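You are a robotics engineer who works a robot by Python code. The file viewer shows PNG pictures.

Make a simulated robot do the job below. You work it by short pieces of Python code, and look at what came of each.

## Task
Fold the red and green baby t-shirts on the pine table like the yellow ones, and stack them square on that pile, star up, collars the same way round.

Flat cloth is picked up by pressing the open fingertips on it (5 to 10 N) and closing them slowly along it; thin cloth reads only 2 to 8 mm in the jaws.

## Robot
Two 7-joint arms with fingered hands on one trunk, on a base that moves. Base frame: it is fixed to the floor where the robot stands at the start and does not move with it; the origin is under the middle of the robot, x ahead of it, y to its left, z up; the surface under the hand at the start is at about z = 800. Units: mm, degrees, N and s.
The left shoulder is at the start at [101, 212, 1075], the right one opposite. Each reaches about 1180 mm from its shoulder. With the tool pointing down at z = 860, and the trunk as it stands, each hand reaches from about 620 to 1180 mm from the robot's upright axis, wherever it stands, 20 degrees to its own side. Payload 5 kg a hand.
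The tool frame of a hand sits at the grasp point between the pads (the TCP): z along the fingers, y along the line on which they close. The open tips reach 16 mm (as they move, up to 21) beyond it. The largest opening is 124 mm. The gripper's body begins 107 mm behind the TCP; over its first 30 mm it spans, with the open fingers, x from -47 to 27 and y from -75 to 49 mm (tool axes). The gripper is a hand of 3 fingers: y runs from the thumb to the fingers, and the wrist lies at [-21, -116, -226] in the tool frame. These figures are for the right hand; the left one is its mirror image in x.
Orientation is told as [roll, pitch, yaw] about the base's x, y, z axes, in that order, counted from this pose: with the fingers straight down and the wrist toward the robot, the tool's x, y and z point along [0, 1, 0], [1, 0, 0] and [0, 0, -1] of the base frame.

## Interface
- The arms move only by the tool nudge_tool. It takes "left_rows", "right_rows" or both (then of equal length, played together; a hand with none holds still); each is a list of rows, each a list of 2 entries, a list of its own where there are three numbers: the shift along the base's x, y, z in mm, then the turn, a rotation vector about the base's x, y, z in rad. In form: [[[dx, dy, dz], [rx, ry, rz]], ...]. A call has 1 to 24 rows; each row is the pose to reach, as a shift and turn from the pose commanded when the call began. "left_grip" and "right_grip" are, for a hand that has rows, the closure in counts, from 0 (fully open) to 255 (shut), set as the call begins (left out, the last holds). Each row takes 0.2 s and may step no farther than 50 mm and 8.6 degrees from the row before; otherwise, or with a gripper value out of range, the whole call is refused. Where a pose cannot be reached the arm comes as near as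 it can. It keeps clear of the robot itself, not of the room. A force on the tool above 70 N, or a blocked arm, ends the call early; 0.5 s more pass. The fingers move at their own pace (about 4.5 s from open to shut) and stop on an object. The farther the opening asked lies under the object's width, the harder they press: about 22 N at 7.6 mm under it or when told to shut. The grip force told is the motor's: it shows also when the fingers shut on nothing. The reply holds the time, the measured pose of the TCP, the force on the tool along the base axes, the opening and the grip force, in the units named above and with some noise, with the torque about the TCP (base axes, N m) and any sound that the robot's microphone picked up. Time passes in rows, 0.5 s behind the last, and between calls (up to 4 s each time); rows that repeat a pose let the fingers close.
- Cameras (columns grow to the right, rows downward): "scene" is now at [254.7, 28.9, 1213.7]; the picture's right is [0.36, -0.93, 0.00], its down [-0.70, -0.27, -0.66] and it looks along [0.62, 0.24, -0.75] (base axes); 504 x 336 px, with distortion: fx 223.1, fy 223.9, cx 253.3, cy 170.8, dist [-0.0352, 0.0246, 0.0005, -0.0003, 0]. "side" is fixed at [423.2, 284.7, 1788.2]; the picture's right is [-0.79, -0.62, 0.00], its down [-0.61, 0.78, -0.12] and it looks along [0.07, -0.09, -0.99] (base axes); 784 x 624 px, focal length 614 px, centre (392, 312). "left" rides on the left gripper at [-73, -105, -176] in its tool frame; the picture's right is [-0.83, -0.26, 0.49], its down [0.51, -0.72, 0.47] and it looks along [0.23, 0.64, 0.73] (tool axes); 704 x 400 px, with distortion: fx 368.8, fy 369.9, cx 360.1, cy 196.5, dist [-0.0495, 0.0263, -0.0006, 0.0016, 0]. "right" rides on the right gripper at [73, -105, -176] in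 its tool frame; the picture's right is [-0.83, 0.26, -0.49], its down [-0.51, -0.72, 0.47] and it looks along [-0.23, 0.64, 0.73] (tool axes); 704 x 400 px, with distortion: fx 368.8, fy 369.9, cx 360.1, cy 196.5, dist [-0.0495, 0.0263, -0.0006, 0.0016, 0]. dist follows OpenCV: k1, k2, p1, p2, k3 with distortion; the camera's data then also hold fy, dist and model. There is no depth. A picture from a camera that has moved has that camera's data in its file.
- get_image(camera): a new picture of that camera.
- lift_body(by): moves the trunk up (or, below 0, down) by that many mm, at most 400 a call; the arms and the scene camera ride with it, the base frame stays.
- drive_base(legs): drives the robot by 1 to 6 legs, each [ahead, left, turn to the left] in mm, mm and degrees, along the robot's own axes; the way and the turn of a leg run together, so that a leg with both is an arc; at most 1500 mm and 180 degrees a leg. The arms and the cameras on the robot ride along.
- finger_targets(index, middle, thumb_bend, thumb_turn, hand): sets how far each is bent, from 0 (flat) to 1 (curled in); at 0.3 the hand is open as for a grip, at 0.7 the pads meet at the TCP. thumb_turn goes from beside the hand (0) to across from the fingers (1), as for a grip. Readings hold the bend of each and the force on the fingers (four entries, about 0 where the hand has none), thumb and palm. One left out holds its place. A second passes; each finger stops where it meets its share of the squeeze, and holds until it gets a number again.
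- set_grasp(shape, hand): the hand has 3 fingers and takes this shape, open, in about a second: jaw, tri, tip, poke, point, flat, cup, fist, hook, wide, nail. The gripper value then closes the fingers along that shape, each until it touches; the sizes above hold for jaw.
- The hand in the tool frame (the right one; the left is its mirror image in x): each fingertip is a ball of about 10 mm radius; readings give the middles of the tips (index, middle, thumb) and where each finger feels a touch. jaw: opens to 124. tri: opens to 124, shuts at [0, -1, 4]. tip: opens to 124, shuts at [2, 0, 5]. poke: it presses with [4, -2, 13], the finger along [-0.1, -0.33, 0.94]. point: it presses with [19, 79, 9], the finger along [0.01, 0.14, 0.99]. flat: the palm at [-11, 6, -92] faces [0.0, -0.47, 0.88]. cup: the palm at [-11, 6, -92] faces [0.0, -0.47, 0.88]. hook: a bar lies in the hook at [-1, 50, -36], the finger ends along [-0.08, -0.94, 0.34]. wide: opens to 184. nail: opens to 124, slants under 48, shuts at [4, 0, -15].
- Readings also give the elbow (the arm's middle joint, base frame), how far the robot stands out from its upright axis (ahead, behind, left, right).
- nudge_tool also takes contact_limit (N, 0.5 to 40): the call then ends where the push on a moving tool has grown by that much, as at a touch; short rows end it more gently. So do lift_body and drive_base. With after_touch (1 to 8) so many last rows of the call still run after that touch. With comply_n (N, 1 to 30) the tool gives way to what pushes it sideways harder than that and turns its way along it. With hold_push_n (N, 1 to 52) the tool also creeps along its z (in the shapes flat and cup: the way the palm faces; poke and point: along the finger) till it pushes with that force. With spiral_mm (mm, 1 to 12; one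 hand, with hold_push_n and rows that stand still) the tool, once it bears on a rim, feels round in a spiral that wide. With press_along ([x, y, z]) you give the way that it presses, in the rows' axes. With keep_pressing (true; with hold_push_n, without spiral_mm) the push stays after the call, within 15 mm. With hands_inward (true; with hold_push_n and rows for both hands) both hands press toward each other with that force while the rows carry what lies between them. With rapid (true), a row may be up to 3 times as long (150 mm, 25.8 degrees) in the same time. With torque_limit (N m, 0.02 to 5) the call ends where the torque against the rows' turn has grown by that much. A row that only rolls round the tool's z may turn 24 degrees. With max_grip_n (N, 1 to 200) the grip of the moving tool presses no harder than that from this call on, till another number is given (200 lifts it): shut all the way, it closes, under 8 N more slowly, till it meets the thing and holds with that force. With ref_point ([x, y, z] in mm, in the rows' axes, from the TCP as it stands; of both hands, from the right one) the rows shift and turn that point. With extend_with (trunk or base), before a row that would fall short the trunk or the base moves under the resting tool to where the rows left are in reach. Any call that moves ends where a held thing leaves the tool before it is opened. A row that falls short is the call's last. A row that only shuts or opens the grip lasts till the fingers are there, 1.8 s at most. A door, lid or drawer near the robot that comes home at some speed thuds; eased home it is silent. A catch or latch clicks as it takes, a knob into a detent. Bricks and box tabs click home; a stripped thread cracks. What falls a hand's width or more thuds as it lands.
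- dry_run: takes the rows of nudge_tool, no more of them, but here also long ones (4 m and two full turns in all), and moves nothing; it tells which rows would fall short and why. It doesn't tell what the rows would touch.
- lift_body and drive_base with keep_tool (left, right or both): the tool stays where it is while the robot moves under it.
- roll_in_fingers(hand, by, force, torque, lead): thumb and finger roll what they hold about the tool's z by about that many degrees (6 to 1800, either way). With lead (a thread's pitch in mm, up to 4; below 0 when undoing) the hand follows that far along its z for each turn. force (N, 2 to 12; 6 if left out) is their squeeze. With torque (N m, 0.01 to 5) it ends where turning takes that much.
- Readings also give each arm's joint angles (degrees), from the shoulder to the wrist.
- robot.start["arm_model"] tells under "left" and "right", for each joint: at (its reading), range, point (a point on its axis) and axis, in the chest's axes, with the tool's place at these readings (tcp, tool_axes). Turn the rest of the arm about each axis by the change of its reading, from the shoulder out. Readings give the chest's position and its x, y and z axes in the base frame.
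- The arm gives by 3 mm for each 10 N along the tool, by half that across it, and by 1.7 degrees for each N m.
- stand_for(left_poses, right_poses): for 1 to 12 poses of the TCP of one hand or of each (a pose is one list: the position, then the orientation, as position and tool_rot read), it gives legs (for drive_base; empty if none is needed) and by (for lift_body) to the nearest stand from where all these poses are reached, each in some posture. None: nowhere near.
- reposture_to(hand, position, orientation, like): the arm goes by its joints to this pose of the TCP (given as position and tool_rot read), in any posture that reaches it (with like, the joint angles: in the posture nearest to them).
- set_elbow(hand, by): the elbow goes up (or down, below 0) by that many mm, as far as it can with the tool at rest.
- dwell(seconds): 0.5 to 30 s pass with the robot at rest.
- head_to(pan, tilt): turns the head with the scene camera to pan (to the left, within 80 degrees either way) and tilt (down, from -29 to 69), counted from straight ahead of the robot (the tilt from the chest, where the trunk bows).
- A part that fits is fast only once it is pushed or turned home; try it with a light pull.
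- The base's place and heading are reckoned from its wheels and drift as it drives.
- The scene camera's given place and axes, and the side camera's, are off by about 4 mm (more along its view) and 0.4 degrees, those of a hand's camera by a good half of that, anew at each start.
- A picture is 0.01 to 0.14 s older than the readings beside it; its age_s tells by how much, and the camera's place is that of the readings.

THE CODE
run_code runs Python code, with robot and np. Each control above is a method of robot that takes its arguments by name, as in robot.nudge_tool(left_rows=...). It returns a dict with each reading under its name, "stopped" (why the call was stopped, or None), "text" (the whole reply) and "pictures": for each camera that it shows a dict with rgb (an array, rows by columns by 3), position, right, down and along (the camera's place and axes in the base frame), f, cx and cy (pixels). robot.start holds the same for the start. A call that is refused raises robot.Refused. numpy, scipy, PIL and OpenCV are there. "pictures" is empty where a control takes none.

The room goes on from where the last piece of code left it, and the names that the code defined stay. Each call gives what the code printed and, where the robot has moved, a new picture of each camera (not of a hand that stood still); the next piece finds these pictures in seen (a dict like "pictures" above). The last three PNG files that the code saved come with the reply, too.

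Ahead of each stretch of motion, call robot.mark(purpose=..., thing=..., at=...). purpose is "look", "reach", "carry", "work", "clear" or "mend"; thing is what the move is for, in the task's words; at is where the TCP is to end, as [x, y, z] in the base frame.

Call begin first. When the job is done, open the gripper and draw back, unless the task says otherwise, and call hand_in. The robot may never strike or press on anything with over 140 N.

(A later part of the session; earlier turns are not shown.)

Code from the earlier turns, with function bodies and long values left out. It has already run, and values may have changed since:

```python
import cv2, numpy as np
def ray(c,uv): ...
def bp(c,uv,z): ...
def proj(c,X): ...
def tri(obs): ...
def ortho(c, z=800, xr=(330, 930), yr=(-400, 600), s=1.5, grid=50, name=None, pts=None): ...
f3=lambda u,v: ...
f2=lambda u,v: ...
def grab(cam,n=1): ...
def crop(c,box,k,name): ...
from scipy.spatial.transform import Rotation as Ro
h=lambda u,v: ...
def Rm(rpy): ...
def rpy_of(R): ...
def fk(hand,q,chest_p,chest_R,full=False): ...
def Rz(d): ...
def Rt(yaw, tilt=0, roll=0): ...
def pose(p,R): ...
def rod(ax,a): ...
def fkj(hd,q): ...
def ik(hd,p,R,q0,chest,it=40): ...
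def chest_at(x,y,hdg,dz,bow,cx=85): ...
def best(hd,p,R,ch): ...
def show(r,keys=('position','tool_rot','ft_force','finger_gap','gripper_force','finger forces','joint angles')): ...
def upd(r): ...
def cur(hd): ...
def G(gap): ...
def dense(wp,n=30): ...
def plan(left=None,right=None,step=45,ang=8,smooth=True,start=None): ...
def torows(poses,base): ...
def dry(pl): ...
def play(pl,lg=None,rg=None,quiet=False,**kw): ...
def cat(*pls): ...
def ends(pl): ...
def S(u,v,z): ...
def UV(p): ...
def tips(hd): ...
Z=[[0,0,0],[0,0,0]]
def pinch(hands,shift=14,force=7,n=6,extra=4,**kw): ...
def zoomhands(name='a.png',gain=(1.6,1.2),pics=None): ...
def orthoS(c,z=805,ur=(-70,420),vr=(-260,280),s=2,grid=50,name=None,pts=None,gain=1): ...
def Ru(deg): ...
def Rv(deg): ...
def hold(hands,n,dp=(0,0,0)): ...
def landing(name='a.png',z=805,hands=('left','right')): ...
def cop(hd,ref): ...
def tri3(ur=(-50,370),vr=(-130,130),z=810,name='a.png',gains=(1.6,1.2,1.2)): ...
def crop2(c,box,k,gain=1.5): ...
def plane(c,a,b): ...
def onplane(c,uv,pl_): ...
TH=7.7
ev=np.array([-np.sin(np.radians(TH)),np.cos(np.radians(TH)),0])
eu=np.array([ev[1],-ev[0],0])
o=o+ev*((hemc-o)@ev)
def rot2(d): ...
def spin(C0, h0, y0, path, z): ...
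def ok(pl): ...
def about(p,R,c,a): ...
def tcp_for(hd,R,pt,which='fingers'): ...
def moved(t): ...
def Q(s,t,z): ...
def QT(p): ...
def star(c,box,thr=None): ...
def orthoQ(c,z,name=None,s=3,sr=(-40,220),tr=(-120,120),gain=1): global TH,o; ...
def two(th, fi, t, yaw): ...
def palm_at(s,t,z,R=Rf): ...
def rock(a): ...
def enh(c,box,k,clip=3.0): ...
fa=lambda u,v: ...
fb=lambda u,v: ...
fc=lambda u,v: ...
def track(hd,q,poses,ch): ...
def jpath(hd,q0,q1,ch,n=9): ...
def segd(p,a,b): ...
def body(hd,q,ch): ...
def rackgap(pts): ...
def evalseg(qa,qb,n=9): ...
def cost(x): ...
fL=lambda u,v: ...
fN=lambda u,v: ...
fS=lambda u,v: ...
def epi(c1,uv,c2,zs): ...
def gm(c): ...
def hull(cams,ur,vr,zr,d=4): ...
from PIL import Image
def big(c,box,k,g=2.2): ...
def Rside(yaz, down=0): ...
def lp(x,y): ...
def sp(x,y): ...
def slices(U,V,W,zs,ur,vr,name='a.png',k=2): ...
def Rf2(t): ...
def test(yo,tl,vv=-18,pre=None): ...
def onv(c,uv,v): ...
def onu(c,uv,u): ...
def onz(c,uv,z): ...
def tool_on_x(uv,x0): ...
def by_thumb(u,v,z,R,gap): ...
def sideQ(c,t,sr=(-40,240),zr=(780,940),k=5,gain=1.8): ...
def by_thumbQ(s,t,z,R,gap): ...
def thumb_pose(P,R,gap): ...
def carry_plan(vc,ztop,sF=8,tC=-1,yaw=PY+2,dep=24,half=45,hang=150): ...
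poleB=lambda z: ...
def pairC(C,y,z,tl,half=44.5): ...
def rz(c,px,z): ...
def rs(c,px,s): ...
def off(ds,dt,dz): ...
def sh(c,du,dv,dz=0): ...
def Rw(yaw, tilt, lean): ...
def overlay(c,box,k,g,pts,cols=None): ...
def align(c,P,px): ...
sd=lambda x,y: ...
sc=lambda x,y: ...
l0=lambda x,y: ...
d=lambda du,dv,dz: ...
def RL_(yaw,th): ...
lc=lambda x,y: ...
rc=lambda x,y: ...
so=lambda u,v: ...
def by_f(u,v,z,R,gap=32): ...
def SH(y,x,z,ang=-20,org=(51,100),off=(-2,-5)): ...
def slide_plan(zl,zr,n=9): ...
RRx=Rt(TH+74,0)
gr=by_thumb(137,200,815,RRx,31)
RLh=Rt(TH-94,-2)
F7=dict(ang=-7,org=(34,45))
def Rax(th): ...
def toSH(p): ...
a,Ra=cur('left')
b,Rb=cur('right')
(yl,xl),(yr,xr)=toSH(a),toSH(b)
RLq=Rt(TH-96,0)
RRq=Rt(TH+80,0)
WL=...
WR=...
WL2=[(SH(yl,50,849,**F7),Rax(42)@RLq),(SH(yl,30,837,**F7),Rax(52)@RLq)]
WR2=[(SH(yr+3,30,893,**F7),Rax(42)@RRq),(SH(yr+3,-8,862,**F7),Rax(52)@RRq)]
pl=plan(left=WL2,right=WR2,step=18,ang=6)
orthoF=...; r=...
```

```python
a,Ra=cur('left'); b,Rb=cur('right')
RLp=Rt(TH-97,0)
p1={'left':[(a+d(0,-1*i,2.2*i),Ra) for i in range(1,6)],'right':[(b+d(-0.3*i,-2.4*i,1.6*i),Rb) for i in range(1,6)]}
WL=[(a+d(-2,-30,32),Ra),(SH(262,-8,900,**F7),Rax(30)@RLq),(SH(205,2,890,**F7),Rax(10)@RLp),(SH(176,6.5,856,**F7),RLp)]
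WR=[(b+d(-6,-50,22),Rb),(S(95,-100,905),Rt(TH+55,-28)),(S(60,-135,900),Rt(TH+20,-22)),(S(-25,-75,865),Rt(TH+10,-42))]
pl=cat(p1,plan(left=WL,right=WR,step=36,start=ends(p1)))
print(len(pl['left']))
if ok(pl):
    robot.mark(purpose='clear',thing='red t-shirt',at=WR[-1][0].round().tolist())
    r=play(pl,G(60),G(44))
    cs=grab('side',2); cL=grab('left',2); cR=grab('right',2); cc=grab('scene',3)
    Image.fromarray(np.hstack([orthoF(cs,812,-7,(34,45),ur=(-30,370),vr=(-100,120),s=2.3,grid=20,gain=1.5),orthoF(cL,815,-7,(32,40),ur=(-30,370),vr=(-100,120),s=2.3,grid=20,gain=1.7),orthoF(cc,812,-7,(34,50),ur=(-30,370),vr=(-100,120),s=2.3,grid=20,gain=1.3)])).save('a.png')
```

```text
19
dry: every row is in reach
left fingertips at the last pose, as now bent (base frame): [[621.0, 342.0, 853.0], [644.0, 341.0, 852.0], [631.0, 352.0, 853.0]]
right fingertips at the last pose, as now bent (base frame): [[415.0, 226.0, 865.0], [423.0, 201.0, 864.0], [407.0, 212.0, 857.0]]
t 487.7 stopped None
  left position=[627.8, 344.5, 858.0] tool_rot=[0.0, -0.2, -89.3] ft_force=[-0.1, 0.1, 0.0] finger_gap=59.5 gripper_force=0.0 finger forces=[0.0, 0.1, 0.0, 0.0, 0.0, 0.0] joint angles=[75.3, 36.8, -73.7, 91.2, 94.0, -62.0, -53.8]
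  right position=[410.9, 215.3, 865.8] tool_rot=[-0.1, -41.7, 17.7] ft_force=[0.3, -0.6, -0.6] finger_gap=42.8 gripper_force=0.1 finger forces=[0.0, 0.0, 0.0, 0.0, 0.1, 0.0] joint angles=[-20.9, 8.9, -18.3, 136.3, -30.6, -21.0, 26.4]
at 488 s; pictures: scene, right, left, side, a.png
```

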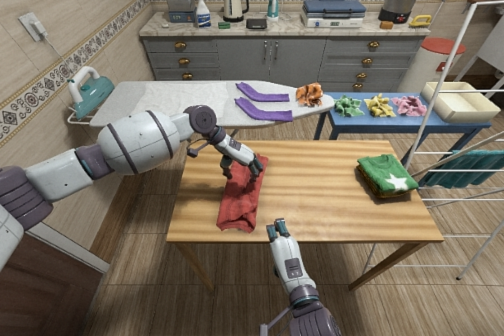

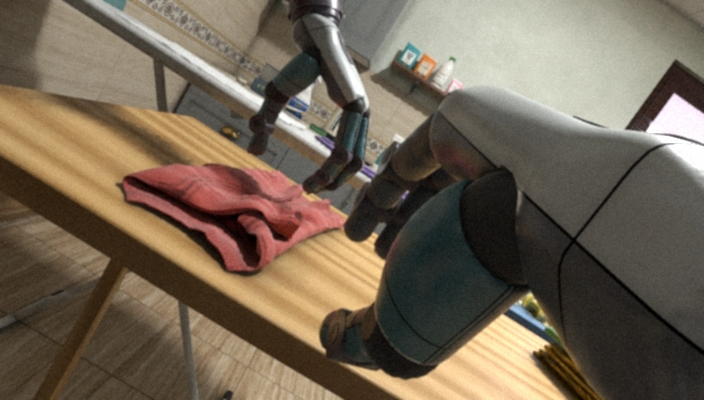

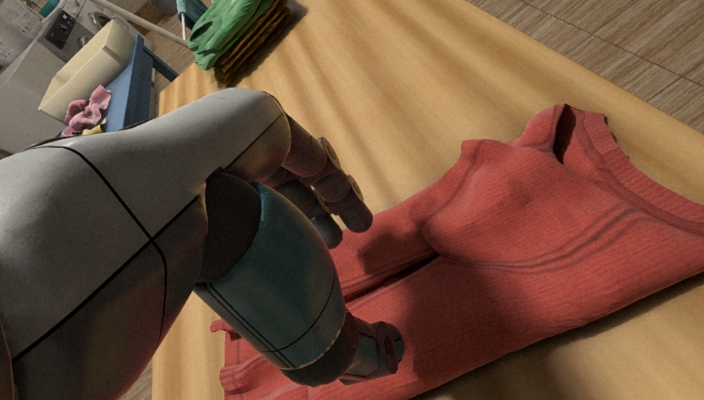

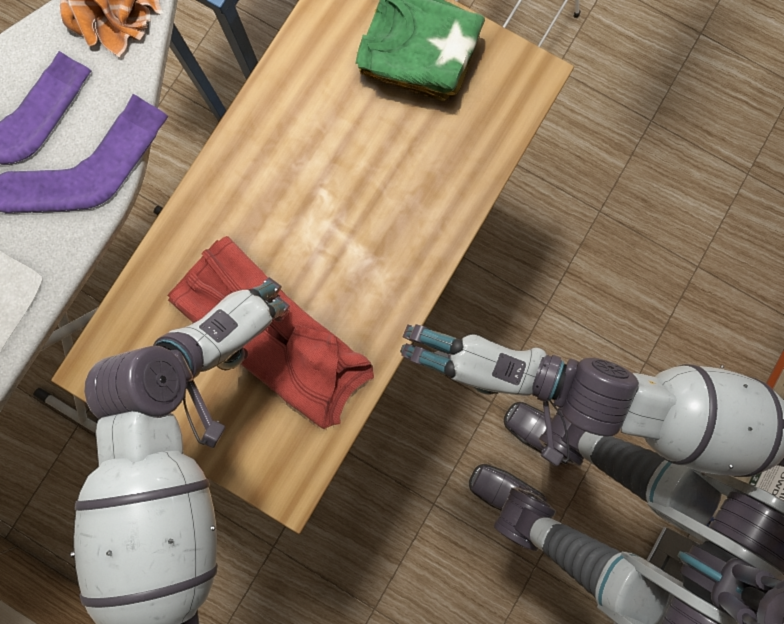

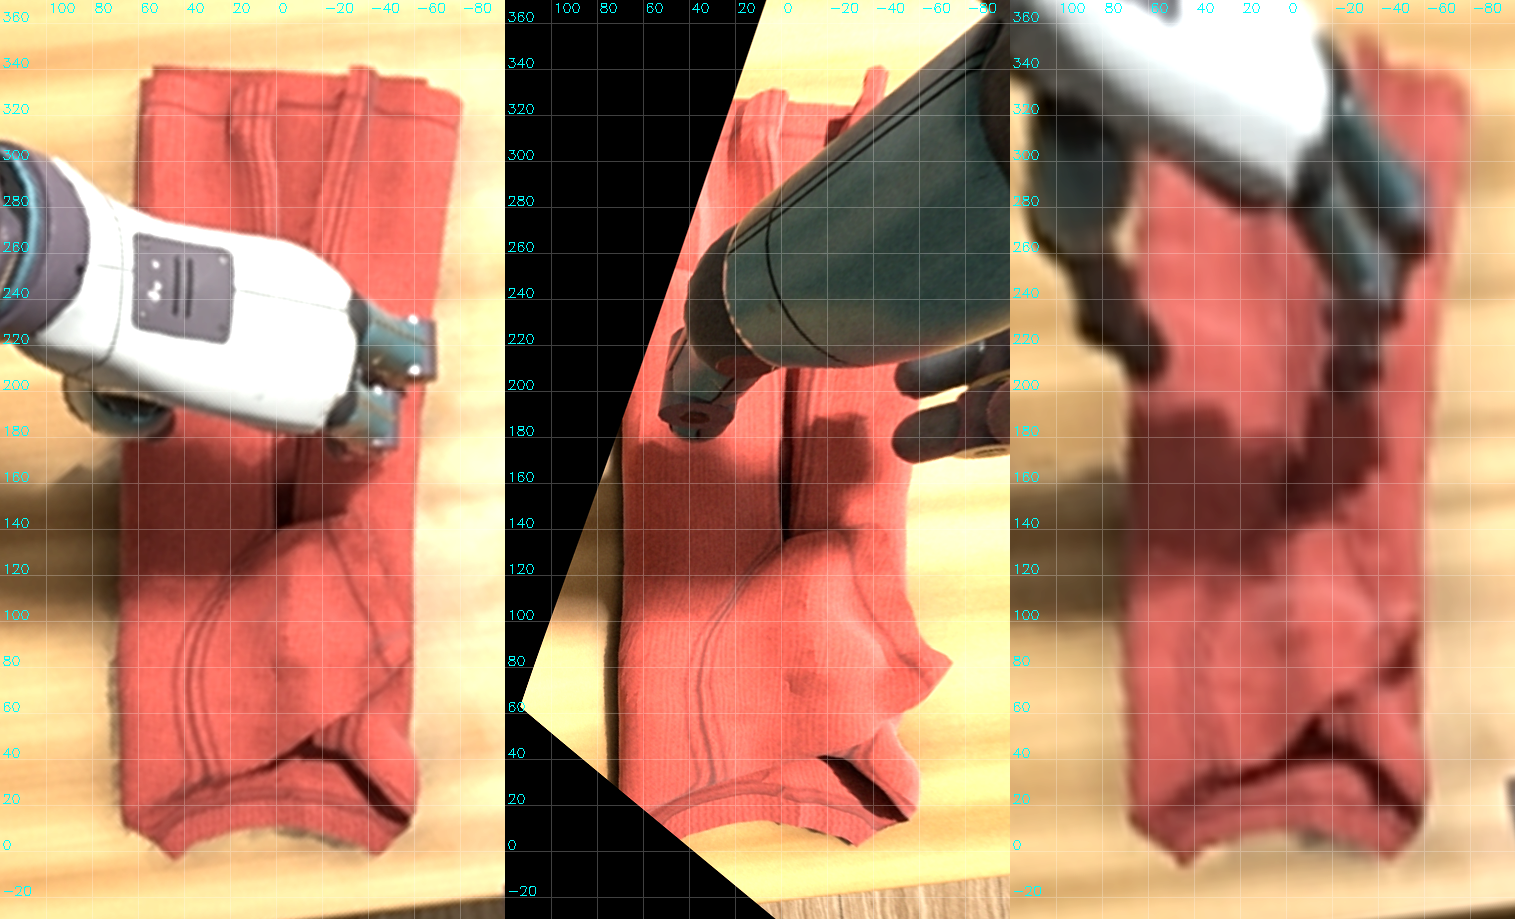

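```python
RRe2=Rt(TH+6,-68)
wait=thumb_pose(S(-88,21,745),RRe2,95)
pL=SH(176,3,819,**F7)
pl=plan(left=[((cur('left')[0]+pL)/2,RLp),(pL,RLp)],right=[(S(-70,-25,835),Rt(TH+8,-55)),wait],step=28,ang=6)
def slide2(z,n=10):
    p0=pL.copy(); p0[2]=z; p1_=S(119,20,z); out=[]
    for i in range(1,n+1):
        f=i/n; f=f*f*(3-2*f); out.append((p0+(p1_-p0)*f,Rz(8*min(1,f*1.3))@RLp))
    return {'left':out}
if ok(pl):
    robot.mark(purpose='work',thing='red t-shirt',at=S(119,20,816).round().tolist())
    r=play(pl,rg=G(95))
    if not r['stopped']:
        r=play(cat(hold(['left'],3),slide2(cur('left')[0][2])),hold_push_n=4)
        cs=grab('side',2); cL=grab('left',2); cR=grab('right',2)
        orthoS(cs,812,ur=(-120,320),vr=(-110,150),s=2.6,grid=20,gain=1.5,name='a.png')
```

```text
dry: every row is in reach
left fingertips at the last pose, as now bent (base frame): [[621.0, 300.0, 812.0], [645.0, 299.0, 812.0], [628.0, 380.0, 815.0]]
right fingertips at the last pose, as now bent (base frame): [[369.0, 314.0, 827.0], [374.0, 291.0, 826.0], [347.0, 301.0, 767.0]]
t 491.3 stopped None
  left position=[628.8, 339.1, 817.5] tool_rot=[0.0, -0.1, -89.3] ft_force=[-0.5, 0.2, 0.2] finger_gap=59.3 gripper_force=0.1 finger forces=[0.1, 0.0, 0.0, 0.0, 0.0, 0.0] joint angles=[73.0, 35.2, -74.4, 88.0, 93.0, -60.2, -56.3]
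  right position=[355.1, 302.4, 799.4] tool_rot=[0.2, -68.3, 13.7] ft_force=[0.1, -0.6, -0.9] finger_gap=95.9 gripper_force=0.0 finger forces=[0.1, 0.1, 0.0, 0.0, 0.0, 0.1] joint angles=[-4.6, 23.0, -51.8, 109.1, -121.7, -56.3, 116.2]
t 494.6 stopped None
  left position=[542.8, 326.8, 816.1] tool_rot=[0.2, 0.1, -81.3] ft_force=[1.0, 0.7, 4.4] finger_gap=60.2 gripper_force=0.0 finger forces=[0.0, 0.1, 0.0, 0.1, 0.0, 0.1] joint angles=[68.4, 42.4, -75.6, 104.7, 80.7, -53.4, -36.8]
  right position=[355.6, 302.7, 799.6] tool_rot=[0.2, -68.3, 13.7] ft_force=[0.1, -0.6, -0.9] finger_gap=95.9 gripper_force=0.1 finger forces=[0.0, 0.0, 0.0, 0.0, 0.0, 0.0] joint angles=[-4.6, 23.0, -51.8, 109.1, -121.6, -56.3, 116.1]
at 495 s; pictures: scene, right, left, side, a.png
```

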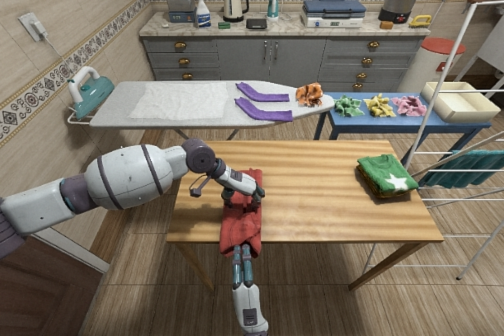

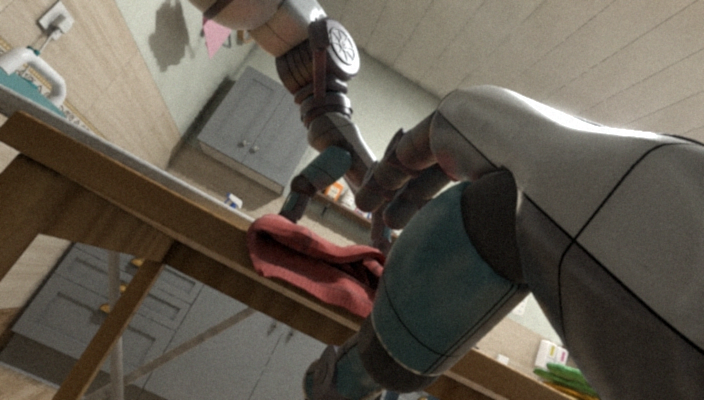

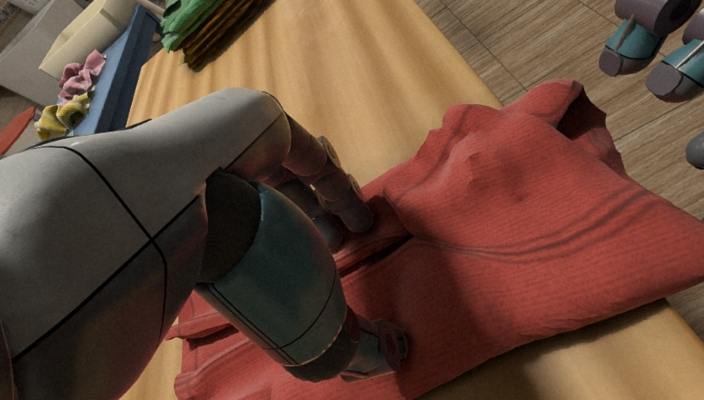

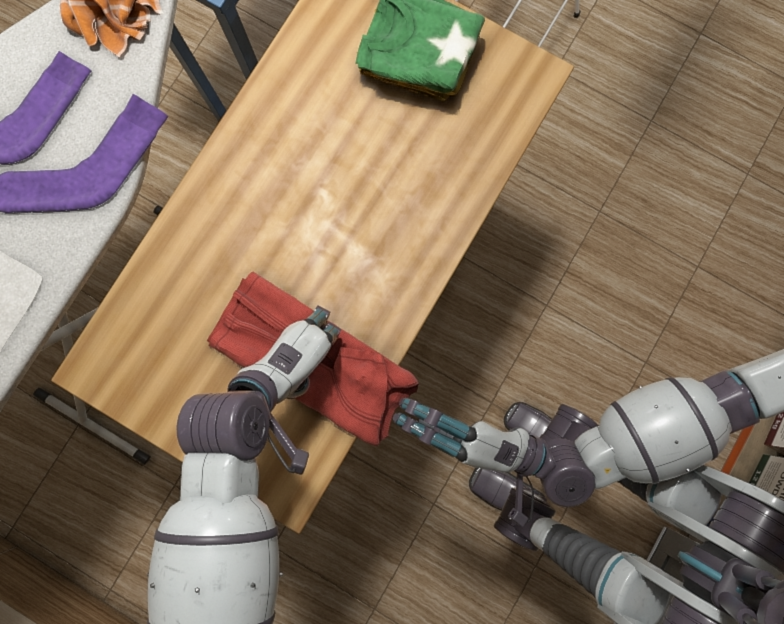

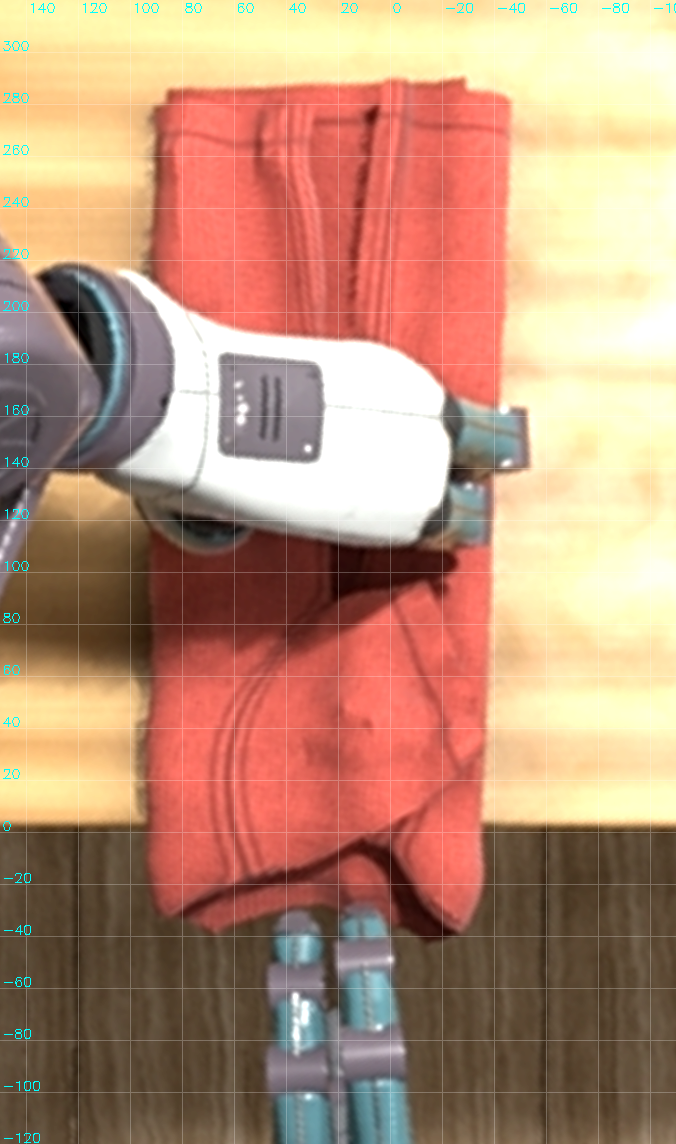

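```python
cR=grab('right',4); cs=grab('side',3)
Image.fromarray(big(cR,(220,170,440,400),5.5,2.0)).save('a.png')
def rv(c,px,v):
    dd=ray(c,px)[0]; k=(v-UV(c['position'])[1])/(dd@ev); X=c['position']+dd*k; return np.r_[UV(X),X[2]].round(0)
def ru(c,px,u):
    dd=ray(c,px)[0]; k=(u-UV(c['position'])[0])/(dd@eu); X=c['position']+dd*k; return np.r_[UV(X),X[2]].round(0)
for nm,px,u in (('L tip',(260,277),-41),('mid',(308,289),-32),('R',(360,316),-40),('top mid',(325,240),-5),('table top edge',(230,207),0),('table low edge',(230,250),0)): print(nm,ru(cR,px,u))
print(UV(tips('right')),tips('right')[:,2])
```

```text
L tip [-41.  72. 773.]
mid [-32.  41. 780.]
R [-40.   5. 780.]
top mid [ -5.  43. 819.]
table top edge [  0. 115. 808.]
table low edge [  0. 100. 781.]
[[-43.77115412  33.07887867]
 [-40.94188133   8.33854162]
 [-85.93311608  19.19224778]] [849.98027298 850.85830383 743.58055284]
at 495 s; pictures: a.png
```

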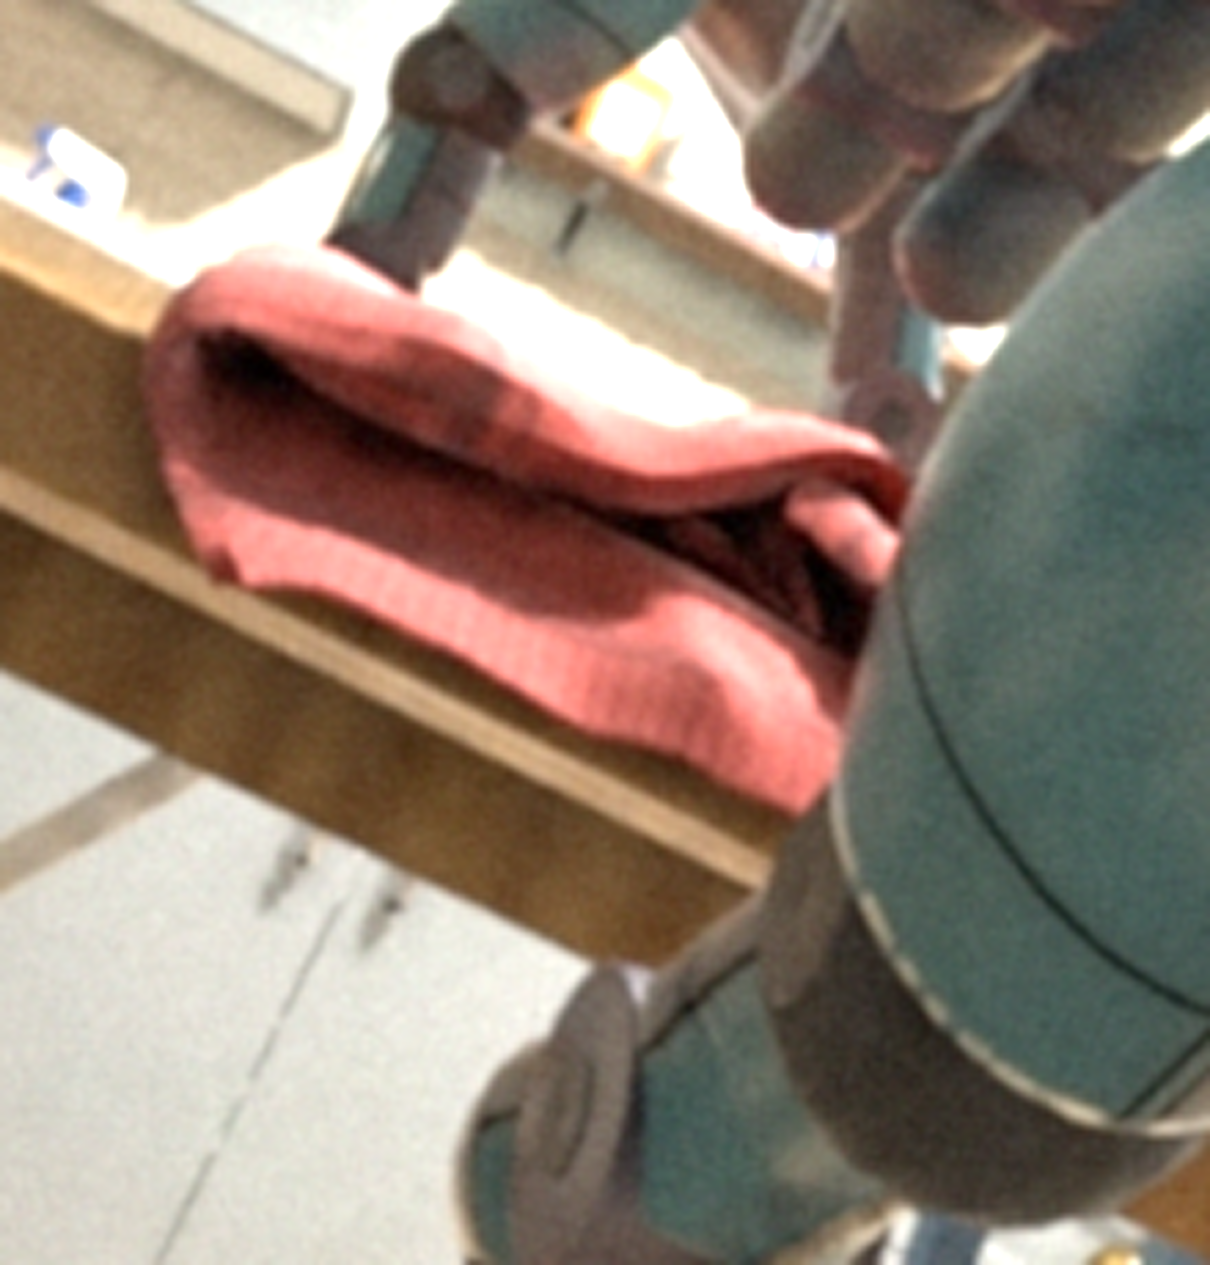

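```python
def Re(t): return Rt(TH+6,t)
W=[thumb_pose(S(-48,25,750),Re(-69),86),thumb_pose(S(-17,28,760),Re(-70),80),thumb_pose(S(-14,28,780),Re(-71),80),thumb_pose(S(-17,28,798),Re(-72),80),thumb_pose(S(-17,28,812),Re(-73),80),thumb_pose(S(-5,28,817),Re(-74),80),thumb_pose(S(9,28,817),Re(-74),80)]
pl=plan(right=W,step=12,ang=5)
for p,R in pl['right']:
    T=p+R@np.array([0,-50.3,3.4]); print(UV(T).round(0),round(T[2]),end='; ')
def Rarc(t): return Rv(t+74)@Re(-74)
ARC=[(S(32,29,872),Rarc(-50)),(S(68,28,908),Rarc(-22)),(S(124,25,922),Rarc(6)),(S(180,21,906),Rarc(32)),(S(220,19,872),Rarc(52)),(S(232,18,851),Rarc(56))]
print(ok(pl)); print(ok(cat(pl,plan(right=ARC,start=ends(pl)))))
```

```text
[-71.  22.] 752; [-59.  23.] 752; [-47.  25.] 753; [-36.  26.] 756; [-24.  27.] 759; [-16.  28.] 767; [-14.  28.] 778; [-16.  28.] 790; [-17.  28.] 802; [-15.  28.] 813; [-3. 28.] 817; [ 9. 28.] 817; dry: every row is in reach
right fingertips at the last pose, as now bent (base frame): [[458.0, 336.0, 919.0], [465.0, 311.0, 920.0], [429.0, 319.0, 808.0]]
True
dry: every row is in reach
right fingertips at the last pose, as now bent (base frame): [[679.0, 354.0, 802.0], [681.0, 330.0, 800.0], [617.0, 333.0, 898.0]]
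True
at 495 s; pictures: scene, side
```

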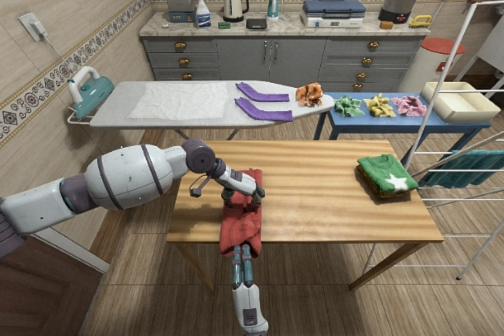

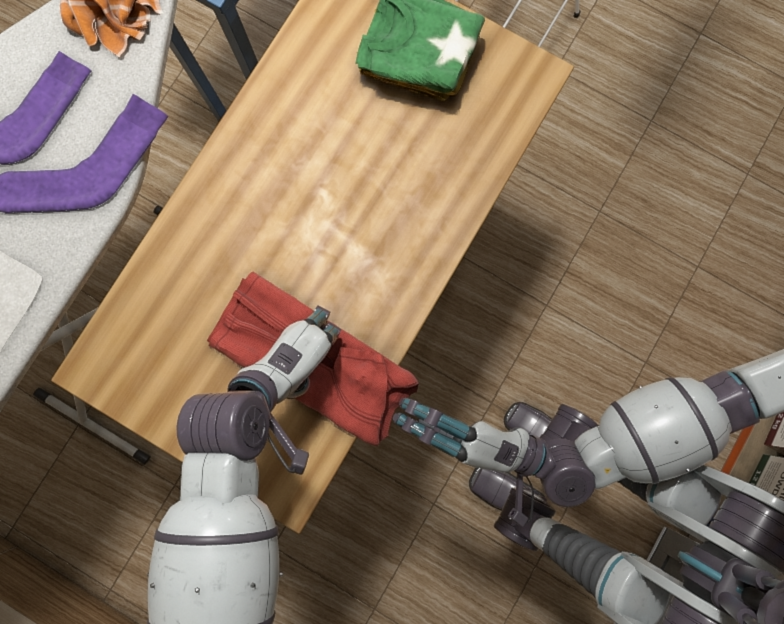

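```python
W=[thumb_pose(S(-48,25,750),Re(-69),86),thumb_pose(S(-16,28,758),Re(-70),80),thumb_pose(S(-13,28,775),Re(-71),80),thumb_pose(S(-17,28,793),Re(-72),80),thumb_pose(S(-22,28,808),Re(-73),80),thumb_pose(S(-19,28,816),Re(-74),80)]
pl=plan(right=W,step=12,ang=5)
if ok(pl):
    robot.mark(purpose='reach',thing='red t-shirt',at=thumb_pose(S(9,28,817),Re(-74),80)[0].round().tolist())
    r=play(pl,rg=G(80))
    cR=grab('right',2); cL=grab('left',2)
    Image.fromarray(np.hstack([big(cR,(200,170,440,400),3.2,2.0),big(cL,(464,30,704,260),3.2,1.6)])).save('a.png')
```

```text
dry: every row is in reach
right fingertips at the last pose, as now bent (base frame): [[431.0, 332.0, 918.0], [437.0, 308.0, 919.0], [401.0, 315.0, 807.0]]
t 497.4 stopped None
  left position=[542.3, 327.1, 816.2] tool_rot=[0.2, 0.0, -81.3] ft_force=[0.3, 0.4, 3.8] finger_gap=59.7 gripper_force=0.1 finger forces=[0.0, 0.0, 0.0, 0.0, 0.0, 0.0] joint angles=[68.4, 42.5, -75.5, 104.9, 80.7, -53.4, -36.8]
  right position=[413.4, 318.5, 865.9] tool_rot=[-0.5, -73.5, 14.3] ft_force=[0.0, -0.6, -1.0] finger_gap=81.3 gripper_force=0.1 finger forces=[0.0, 0.1, 0.1, 0.0, 0.0, 0.0] joint angles=[0.2, 21.4, -49.9, 113.0, -120.1, -52.3, 112.6]
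at 497 s; pictures: scene, right, side, a.png
```

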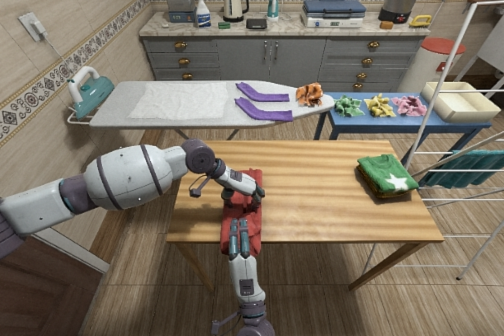

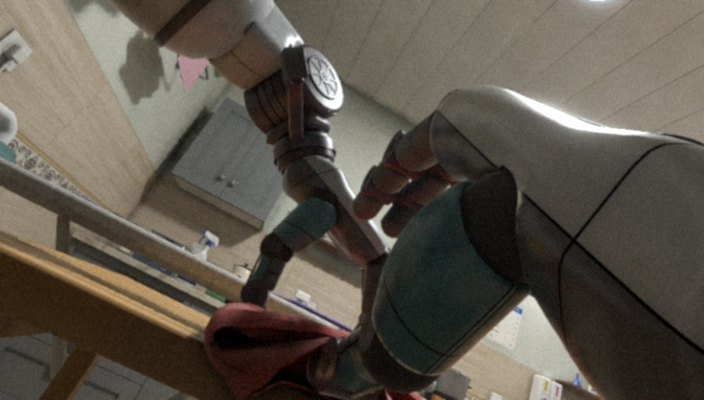

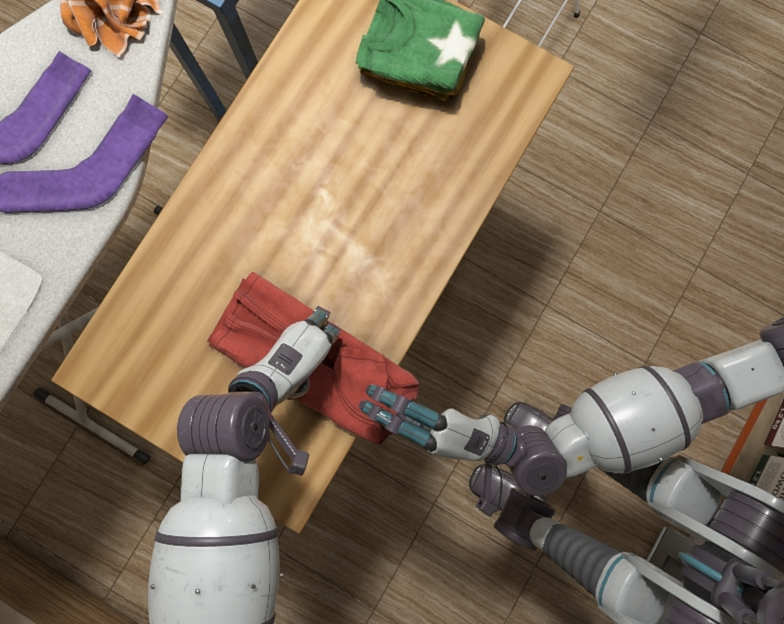

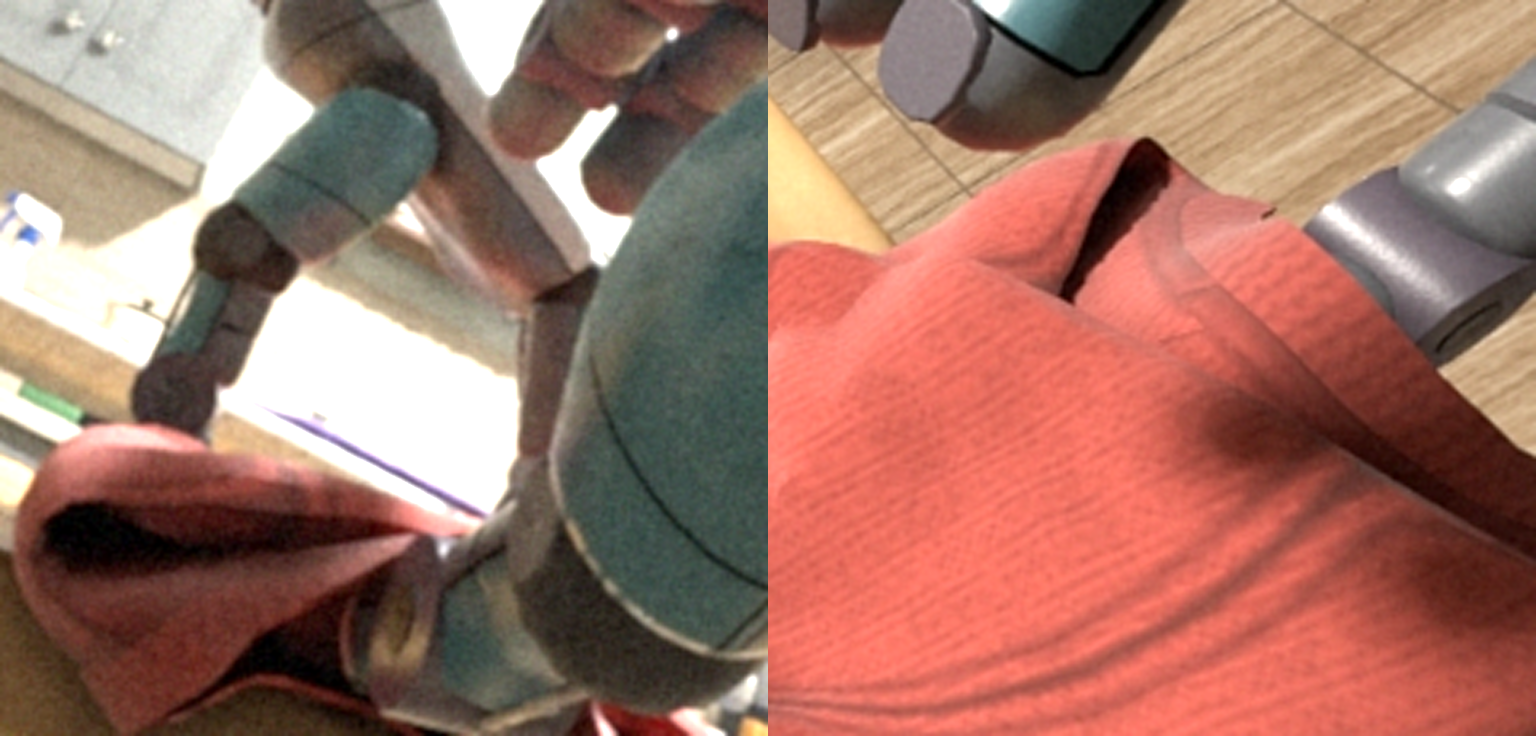

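```python
W=[thumb_pose(S(-6,28,818),Re(-77),80),thumb_pose(S(10,28,819),Re(-78),80)]
pl=plan(right=W,step=8,ang=3)
if ok(pl):
    r=play(pl)
    c1=grab('left',1)
    if not r['stopped']:
        b,Rb=cur('right'); n=15
        pe=S(24,28,860)
        pl={'right':[(b+(pe-b)*min(1,(i+1)/13),Re(-78+6*min(1,(i+1)/13))) for i in range(n)]}
        r=play(pl,rg=255,max_grip_n=12)
        cR=grab('right',2); cL=grab('left',2)
        Image.fromarray(np.hstack([big(c1,(404,0,704,300),2.5,1.6),big(cL,(404,0,704,300),2.5,1.6)])).save('a.png')
```

```text
dry: every row is in reach
right fingertips at the last pose, as now bent (base frame): [[451.0, 332.0, 916.0], [457.0, 309.0, 916.0], [432.0, 320.0, 817.0]]
t 498.7 stopped None
  left position=[542.3, 326.9, 816.2] tool_rot=[0.2, 0.0, -81.3] ft_force=[0.5, 0.5, 3.4] finger_gap=60.0 gripper_force=0.1 finger forces=[0.0, 0.0, 0.0, 0.1, 0.0, 0.1] joint angles=[68.4, 42.5, -75.5, 104.9, 80.7, -53.3, -36.9]
  right position=[438.6, 321.2, 868.5] tool_rot=[-0.5, -78.3, 14.0] ft_force=[-0.3, -0.6, -0.8] finger_gap=81.1 gripper_force=0.0 finger forces=[0.1, 0.1, 0.0, 0.0, 0.0, 0.0] joint angles=[4.3, 21.2, -50.6, 109.0, -123.1, -55.5, 116.9]
t 502.3 stopped None
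  left position=[542.3, 326.8, 815.9] tool_rot=[0.2, 0.0, -81.3] ft_force=[0.5, 0.1, 3.2] finger_gap=60.2 gripper_force=0.1 finger forces=[0.0, 0.0, 0.1, 0.0, 0.0, 0.0] joint angles=[68.4, 42.4, -75.5, 104.9, 80.7, -53.4, -36.8]
  right position=[446.1, 321.6, 859.8] tool_rot=[0.2, -72.0, 13.4] ft_force=[0.0, -0.5, -0.9] finger_gap=0.0 gripper_force=12.1 finger forces=[0.1, 0.0, 0.1, 0.0, 0.0, 0.1] joint angles=[2.6, 20.2, -48.2, 111.6, -116.4, -49.7, 111.6]
at 502 s; pictures: scene, right, side, a.png
```

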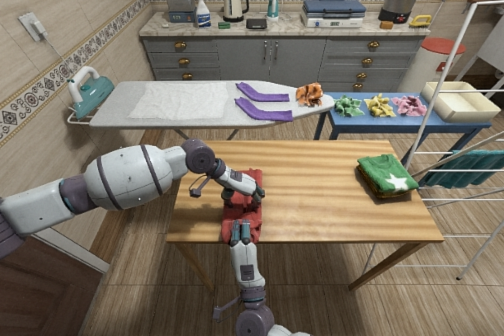

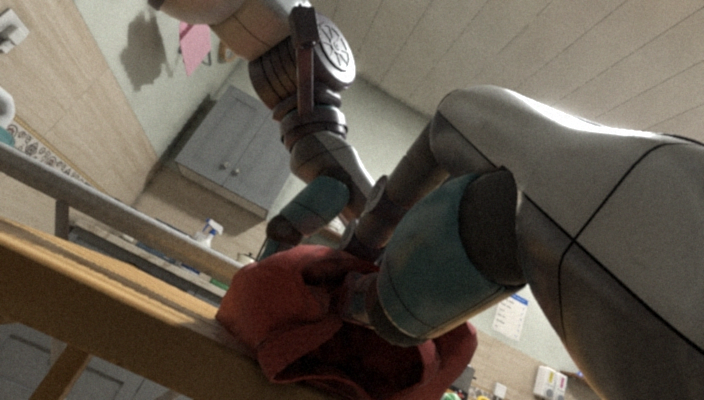

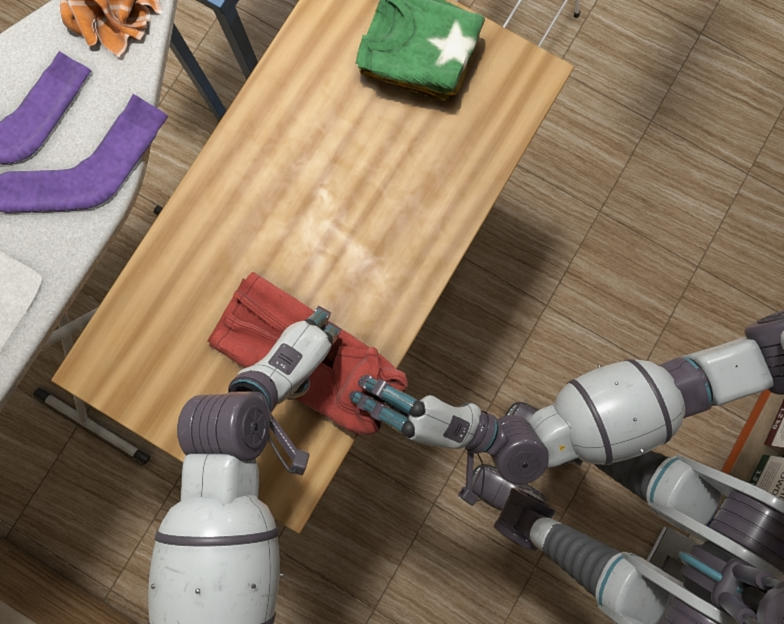

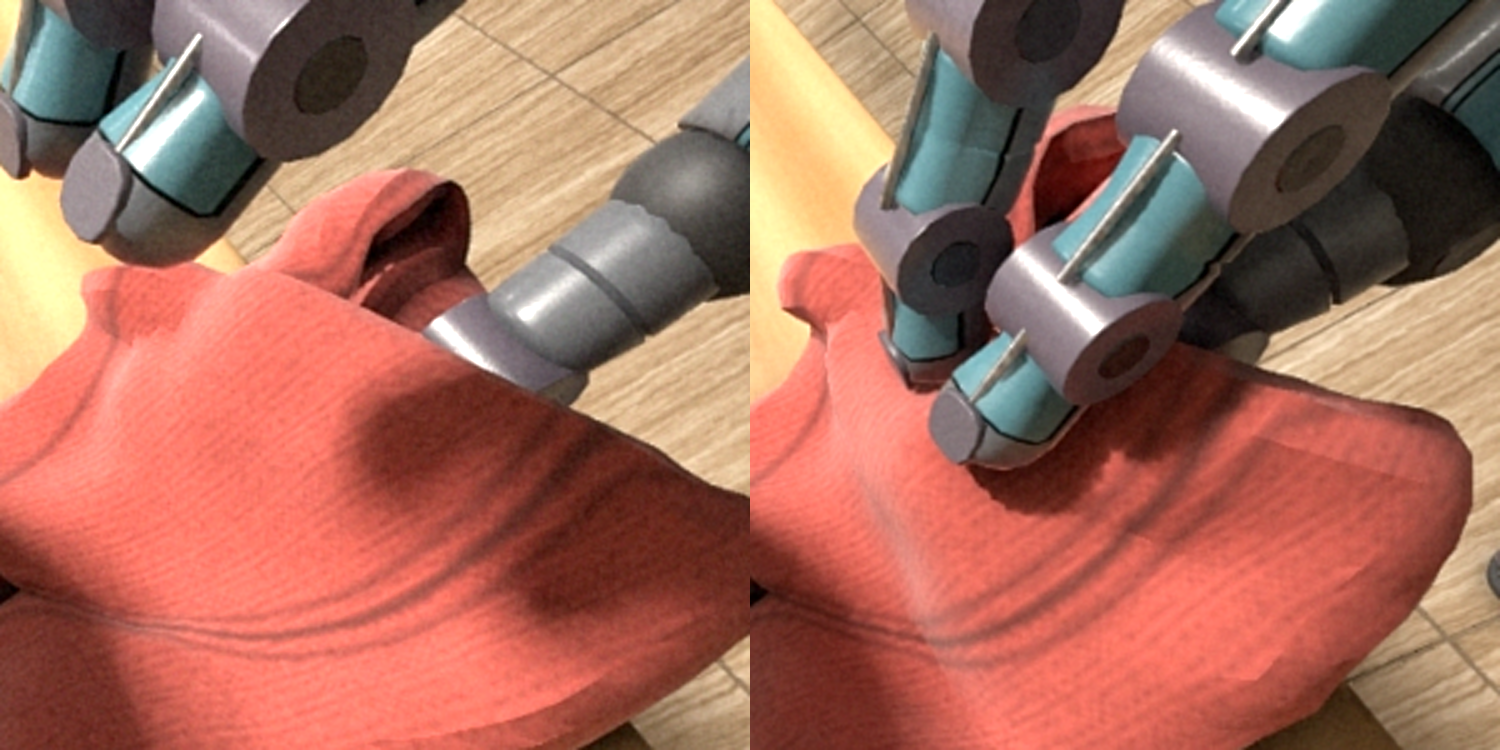

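```python
a,Ra=cur('left'); b,Rb=cur('right')
def Rarc(t): return Rv(t+72)@Re(-72)
p1=plan(left=[(a+d(0,4,45),Ra),(S(140,120,895),Ra)],right=[(b+d(1,0,2),Rb),(S(30,28,869),Rarc(-58))],step=40)
ARC=[(S(42,28,884),Rarc(-44)),(S(72,27,908),Rarc(-22)),(S(124,25,920),Rarc(6)),(S(180,21,905),Rarc(32)),(S(218,19,873),Rarc(52)),(S(228,18,856),Rarc(56))]
LW=[(S(160,190,900),Ra),(S(175,225,900),Ra)]
pr=plan(right=ARC,step=22,ang=7,start={'right':p1['right'][-1]})['right']
pl_=plan(left=LW,step=36,start={'left':p1['left'][-1]})['left']; pl_=pl_+[pl_[-1]]*(len(pr)-len(pl_))
pl={'left':p1['left']+pl_,'right':p1['right']+pr}
print(len(pl['right']))
if ok(pl):
    robot.mark(purpose='work',thing='red t-shirt',at=ARC[-1][0].round().tolist())
    r=play(pl)
    cs=grab('side',2); cL=grab('left',2); cR=grab('right',2); cc=grab('scene',3)
    Image.fromarray(np.hstack([orthoS(c,820,ur=(80,330),vr=(-80,130),s=2.4,grid=20,gain=g_) for c,g_ in ((cs,1.4),(cR,1.5),(cc,1.2))])).save('a.png')
    Image.fromarray(big(cL,(330,60,704,330),4,1.7)).save('b.png')
```

```text
21
dry: every row is in reach
left fingertips at the last pose, as now bent (base frame): [[566.0, 497.0, 894.0], [589.0, 499.0, 893.0], [562.0, 577.0, 894.0]]
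right fingertips at the last pose, as now bent (base frame): [[647.0, 347.0, 850.0], [648.0, 323.0, 852.0], [638.0, 338.0, 865.0]]
t 507.0 stopped None
  left position=[568.1, 536.7, 898.2] tool_rot=[0.0, 0.4, -81.3] ft_force=[-0.2, 0.1, -0.1] finger_gap=59.8 gripper_force=0.1 finger forces=[0.0, 0.0, 0.0, 0.0, 0.0, 0.1] joint angles=[71.8, 58.0, -67.7, 100.1, 101.4, -62.7, -58.6]
  right position=[649.8, 338.5, 855.8] tool_rot=[8.5, 55.9, 10.9] ft_force=[0.3, -0.1, -0.6] finger_gap=0.0 gripper_force=12.0 finger forces=[0.1, 0.0, 0.1, 0.1, 0.0, 0.1] joint angles=[69.4, 10.7, -51.3, 64.3, 60.6, -106.9, 44.2]
at 507 s; pictures: scene, right, left, side, a.png, b.png
```

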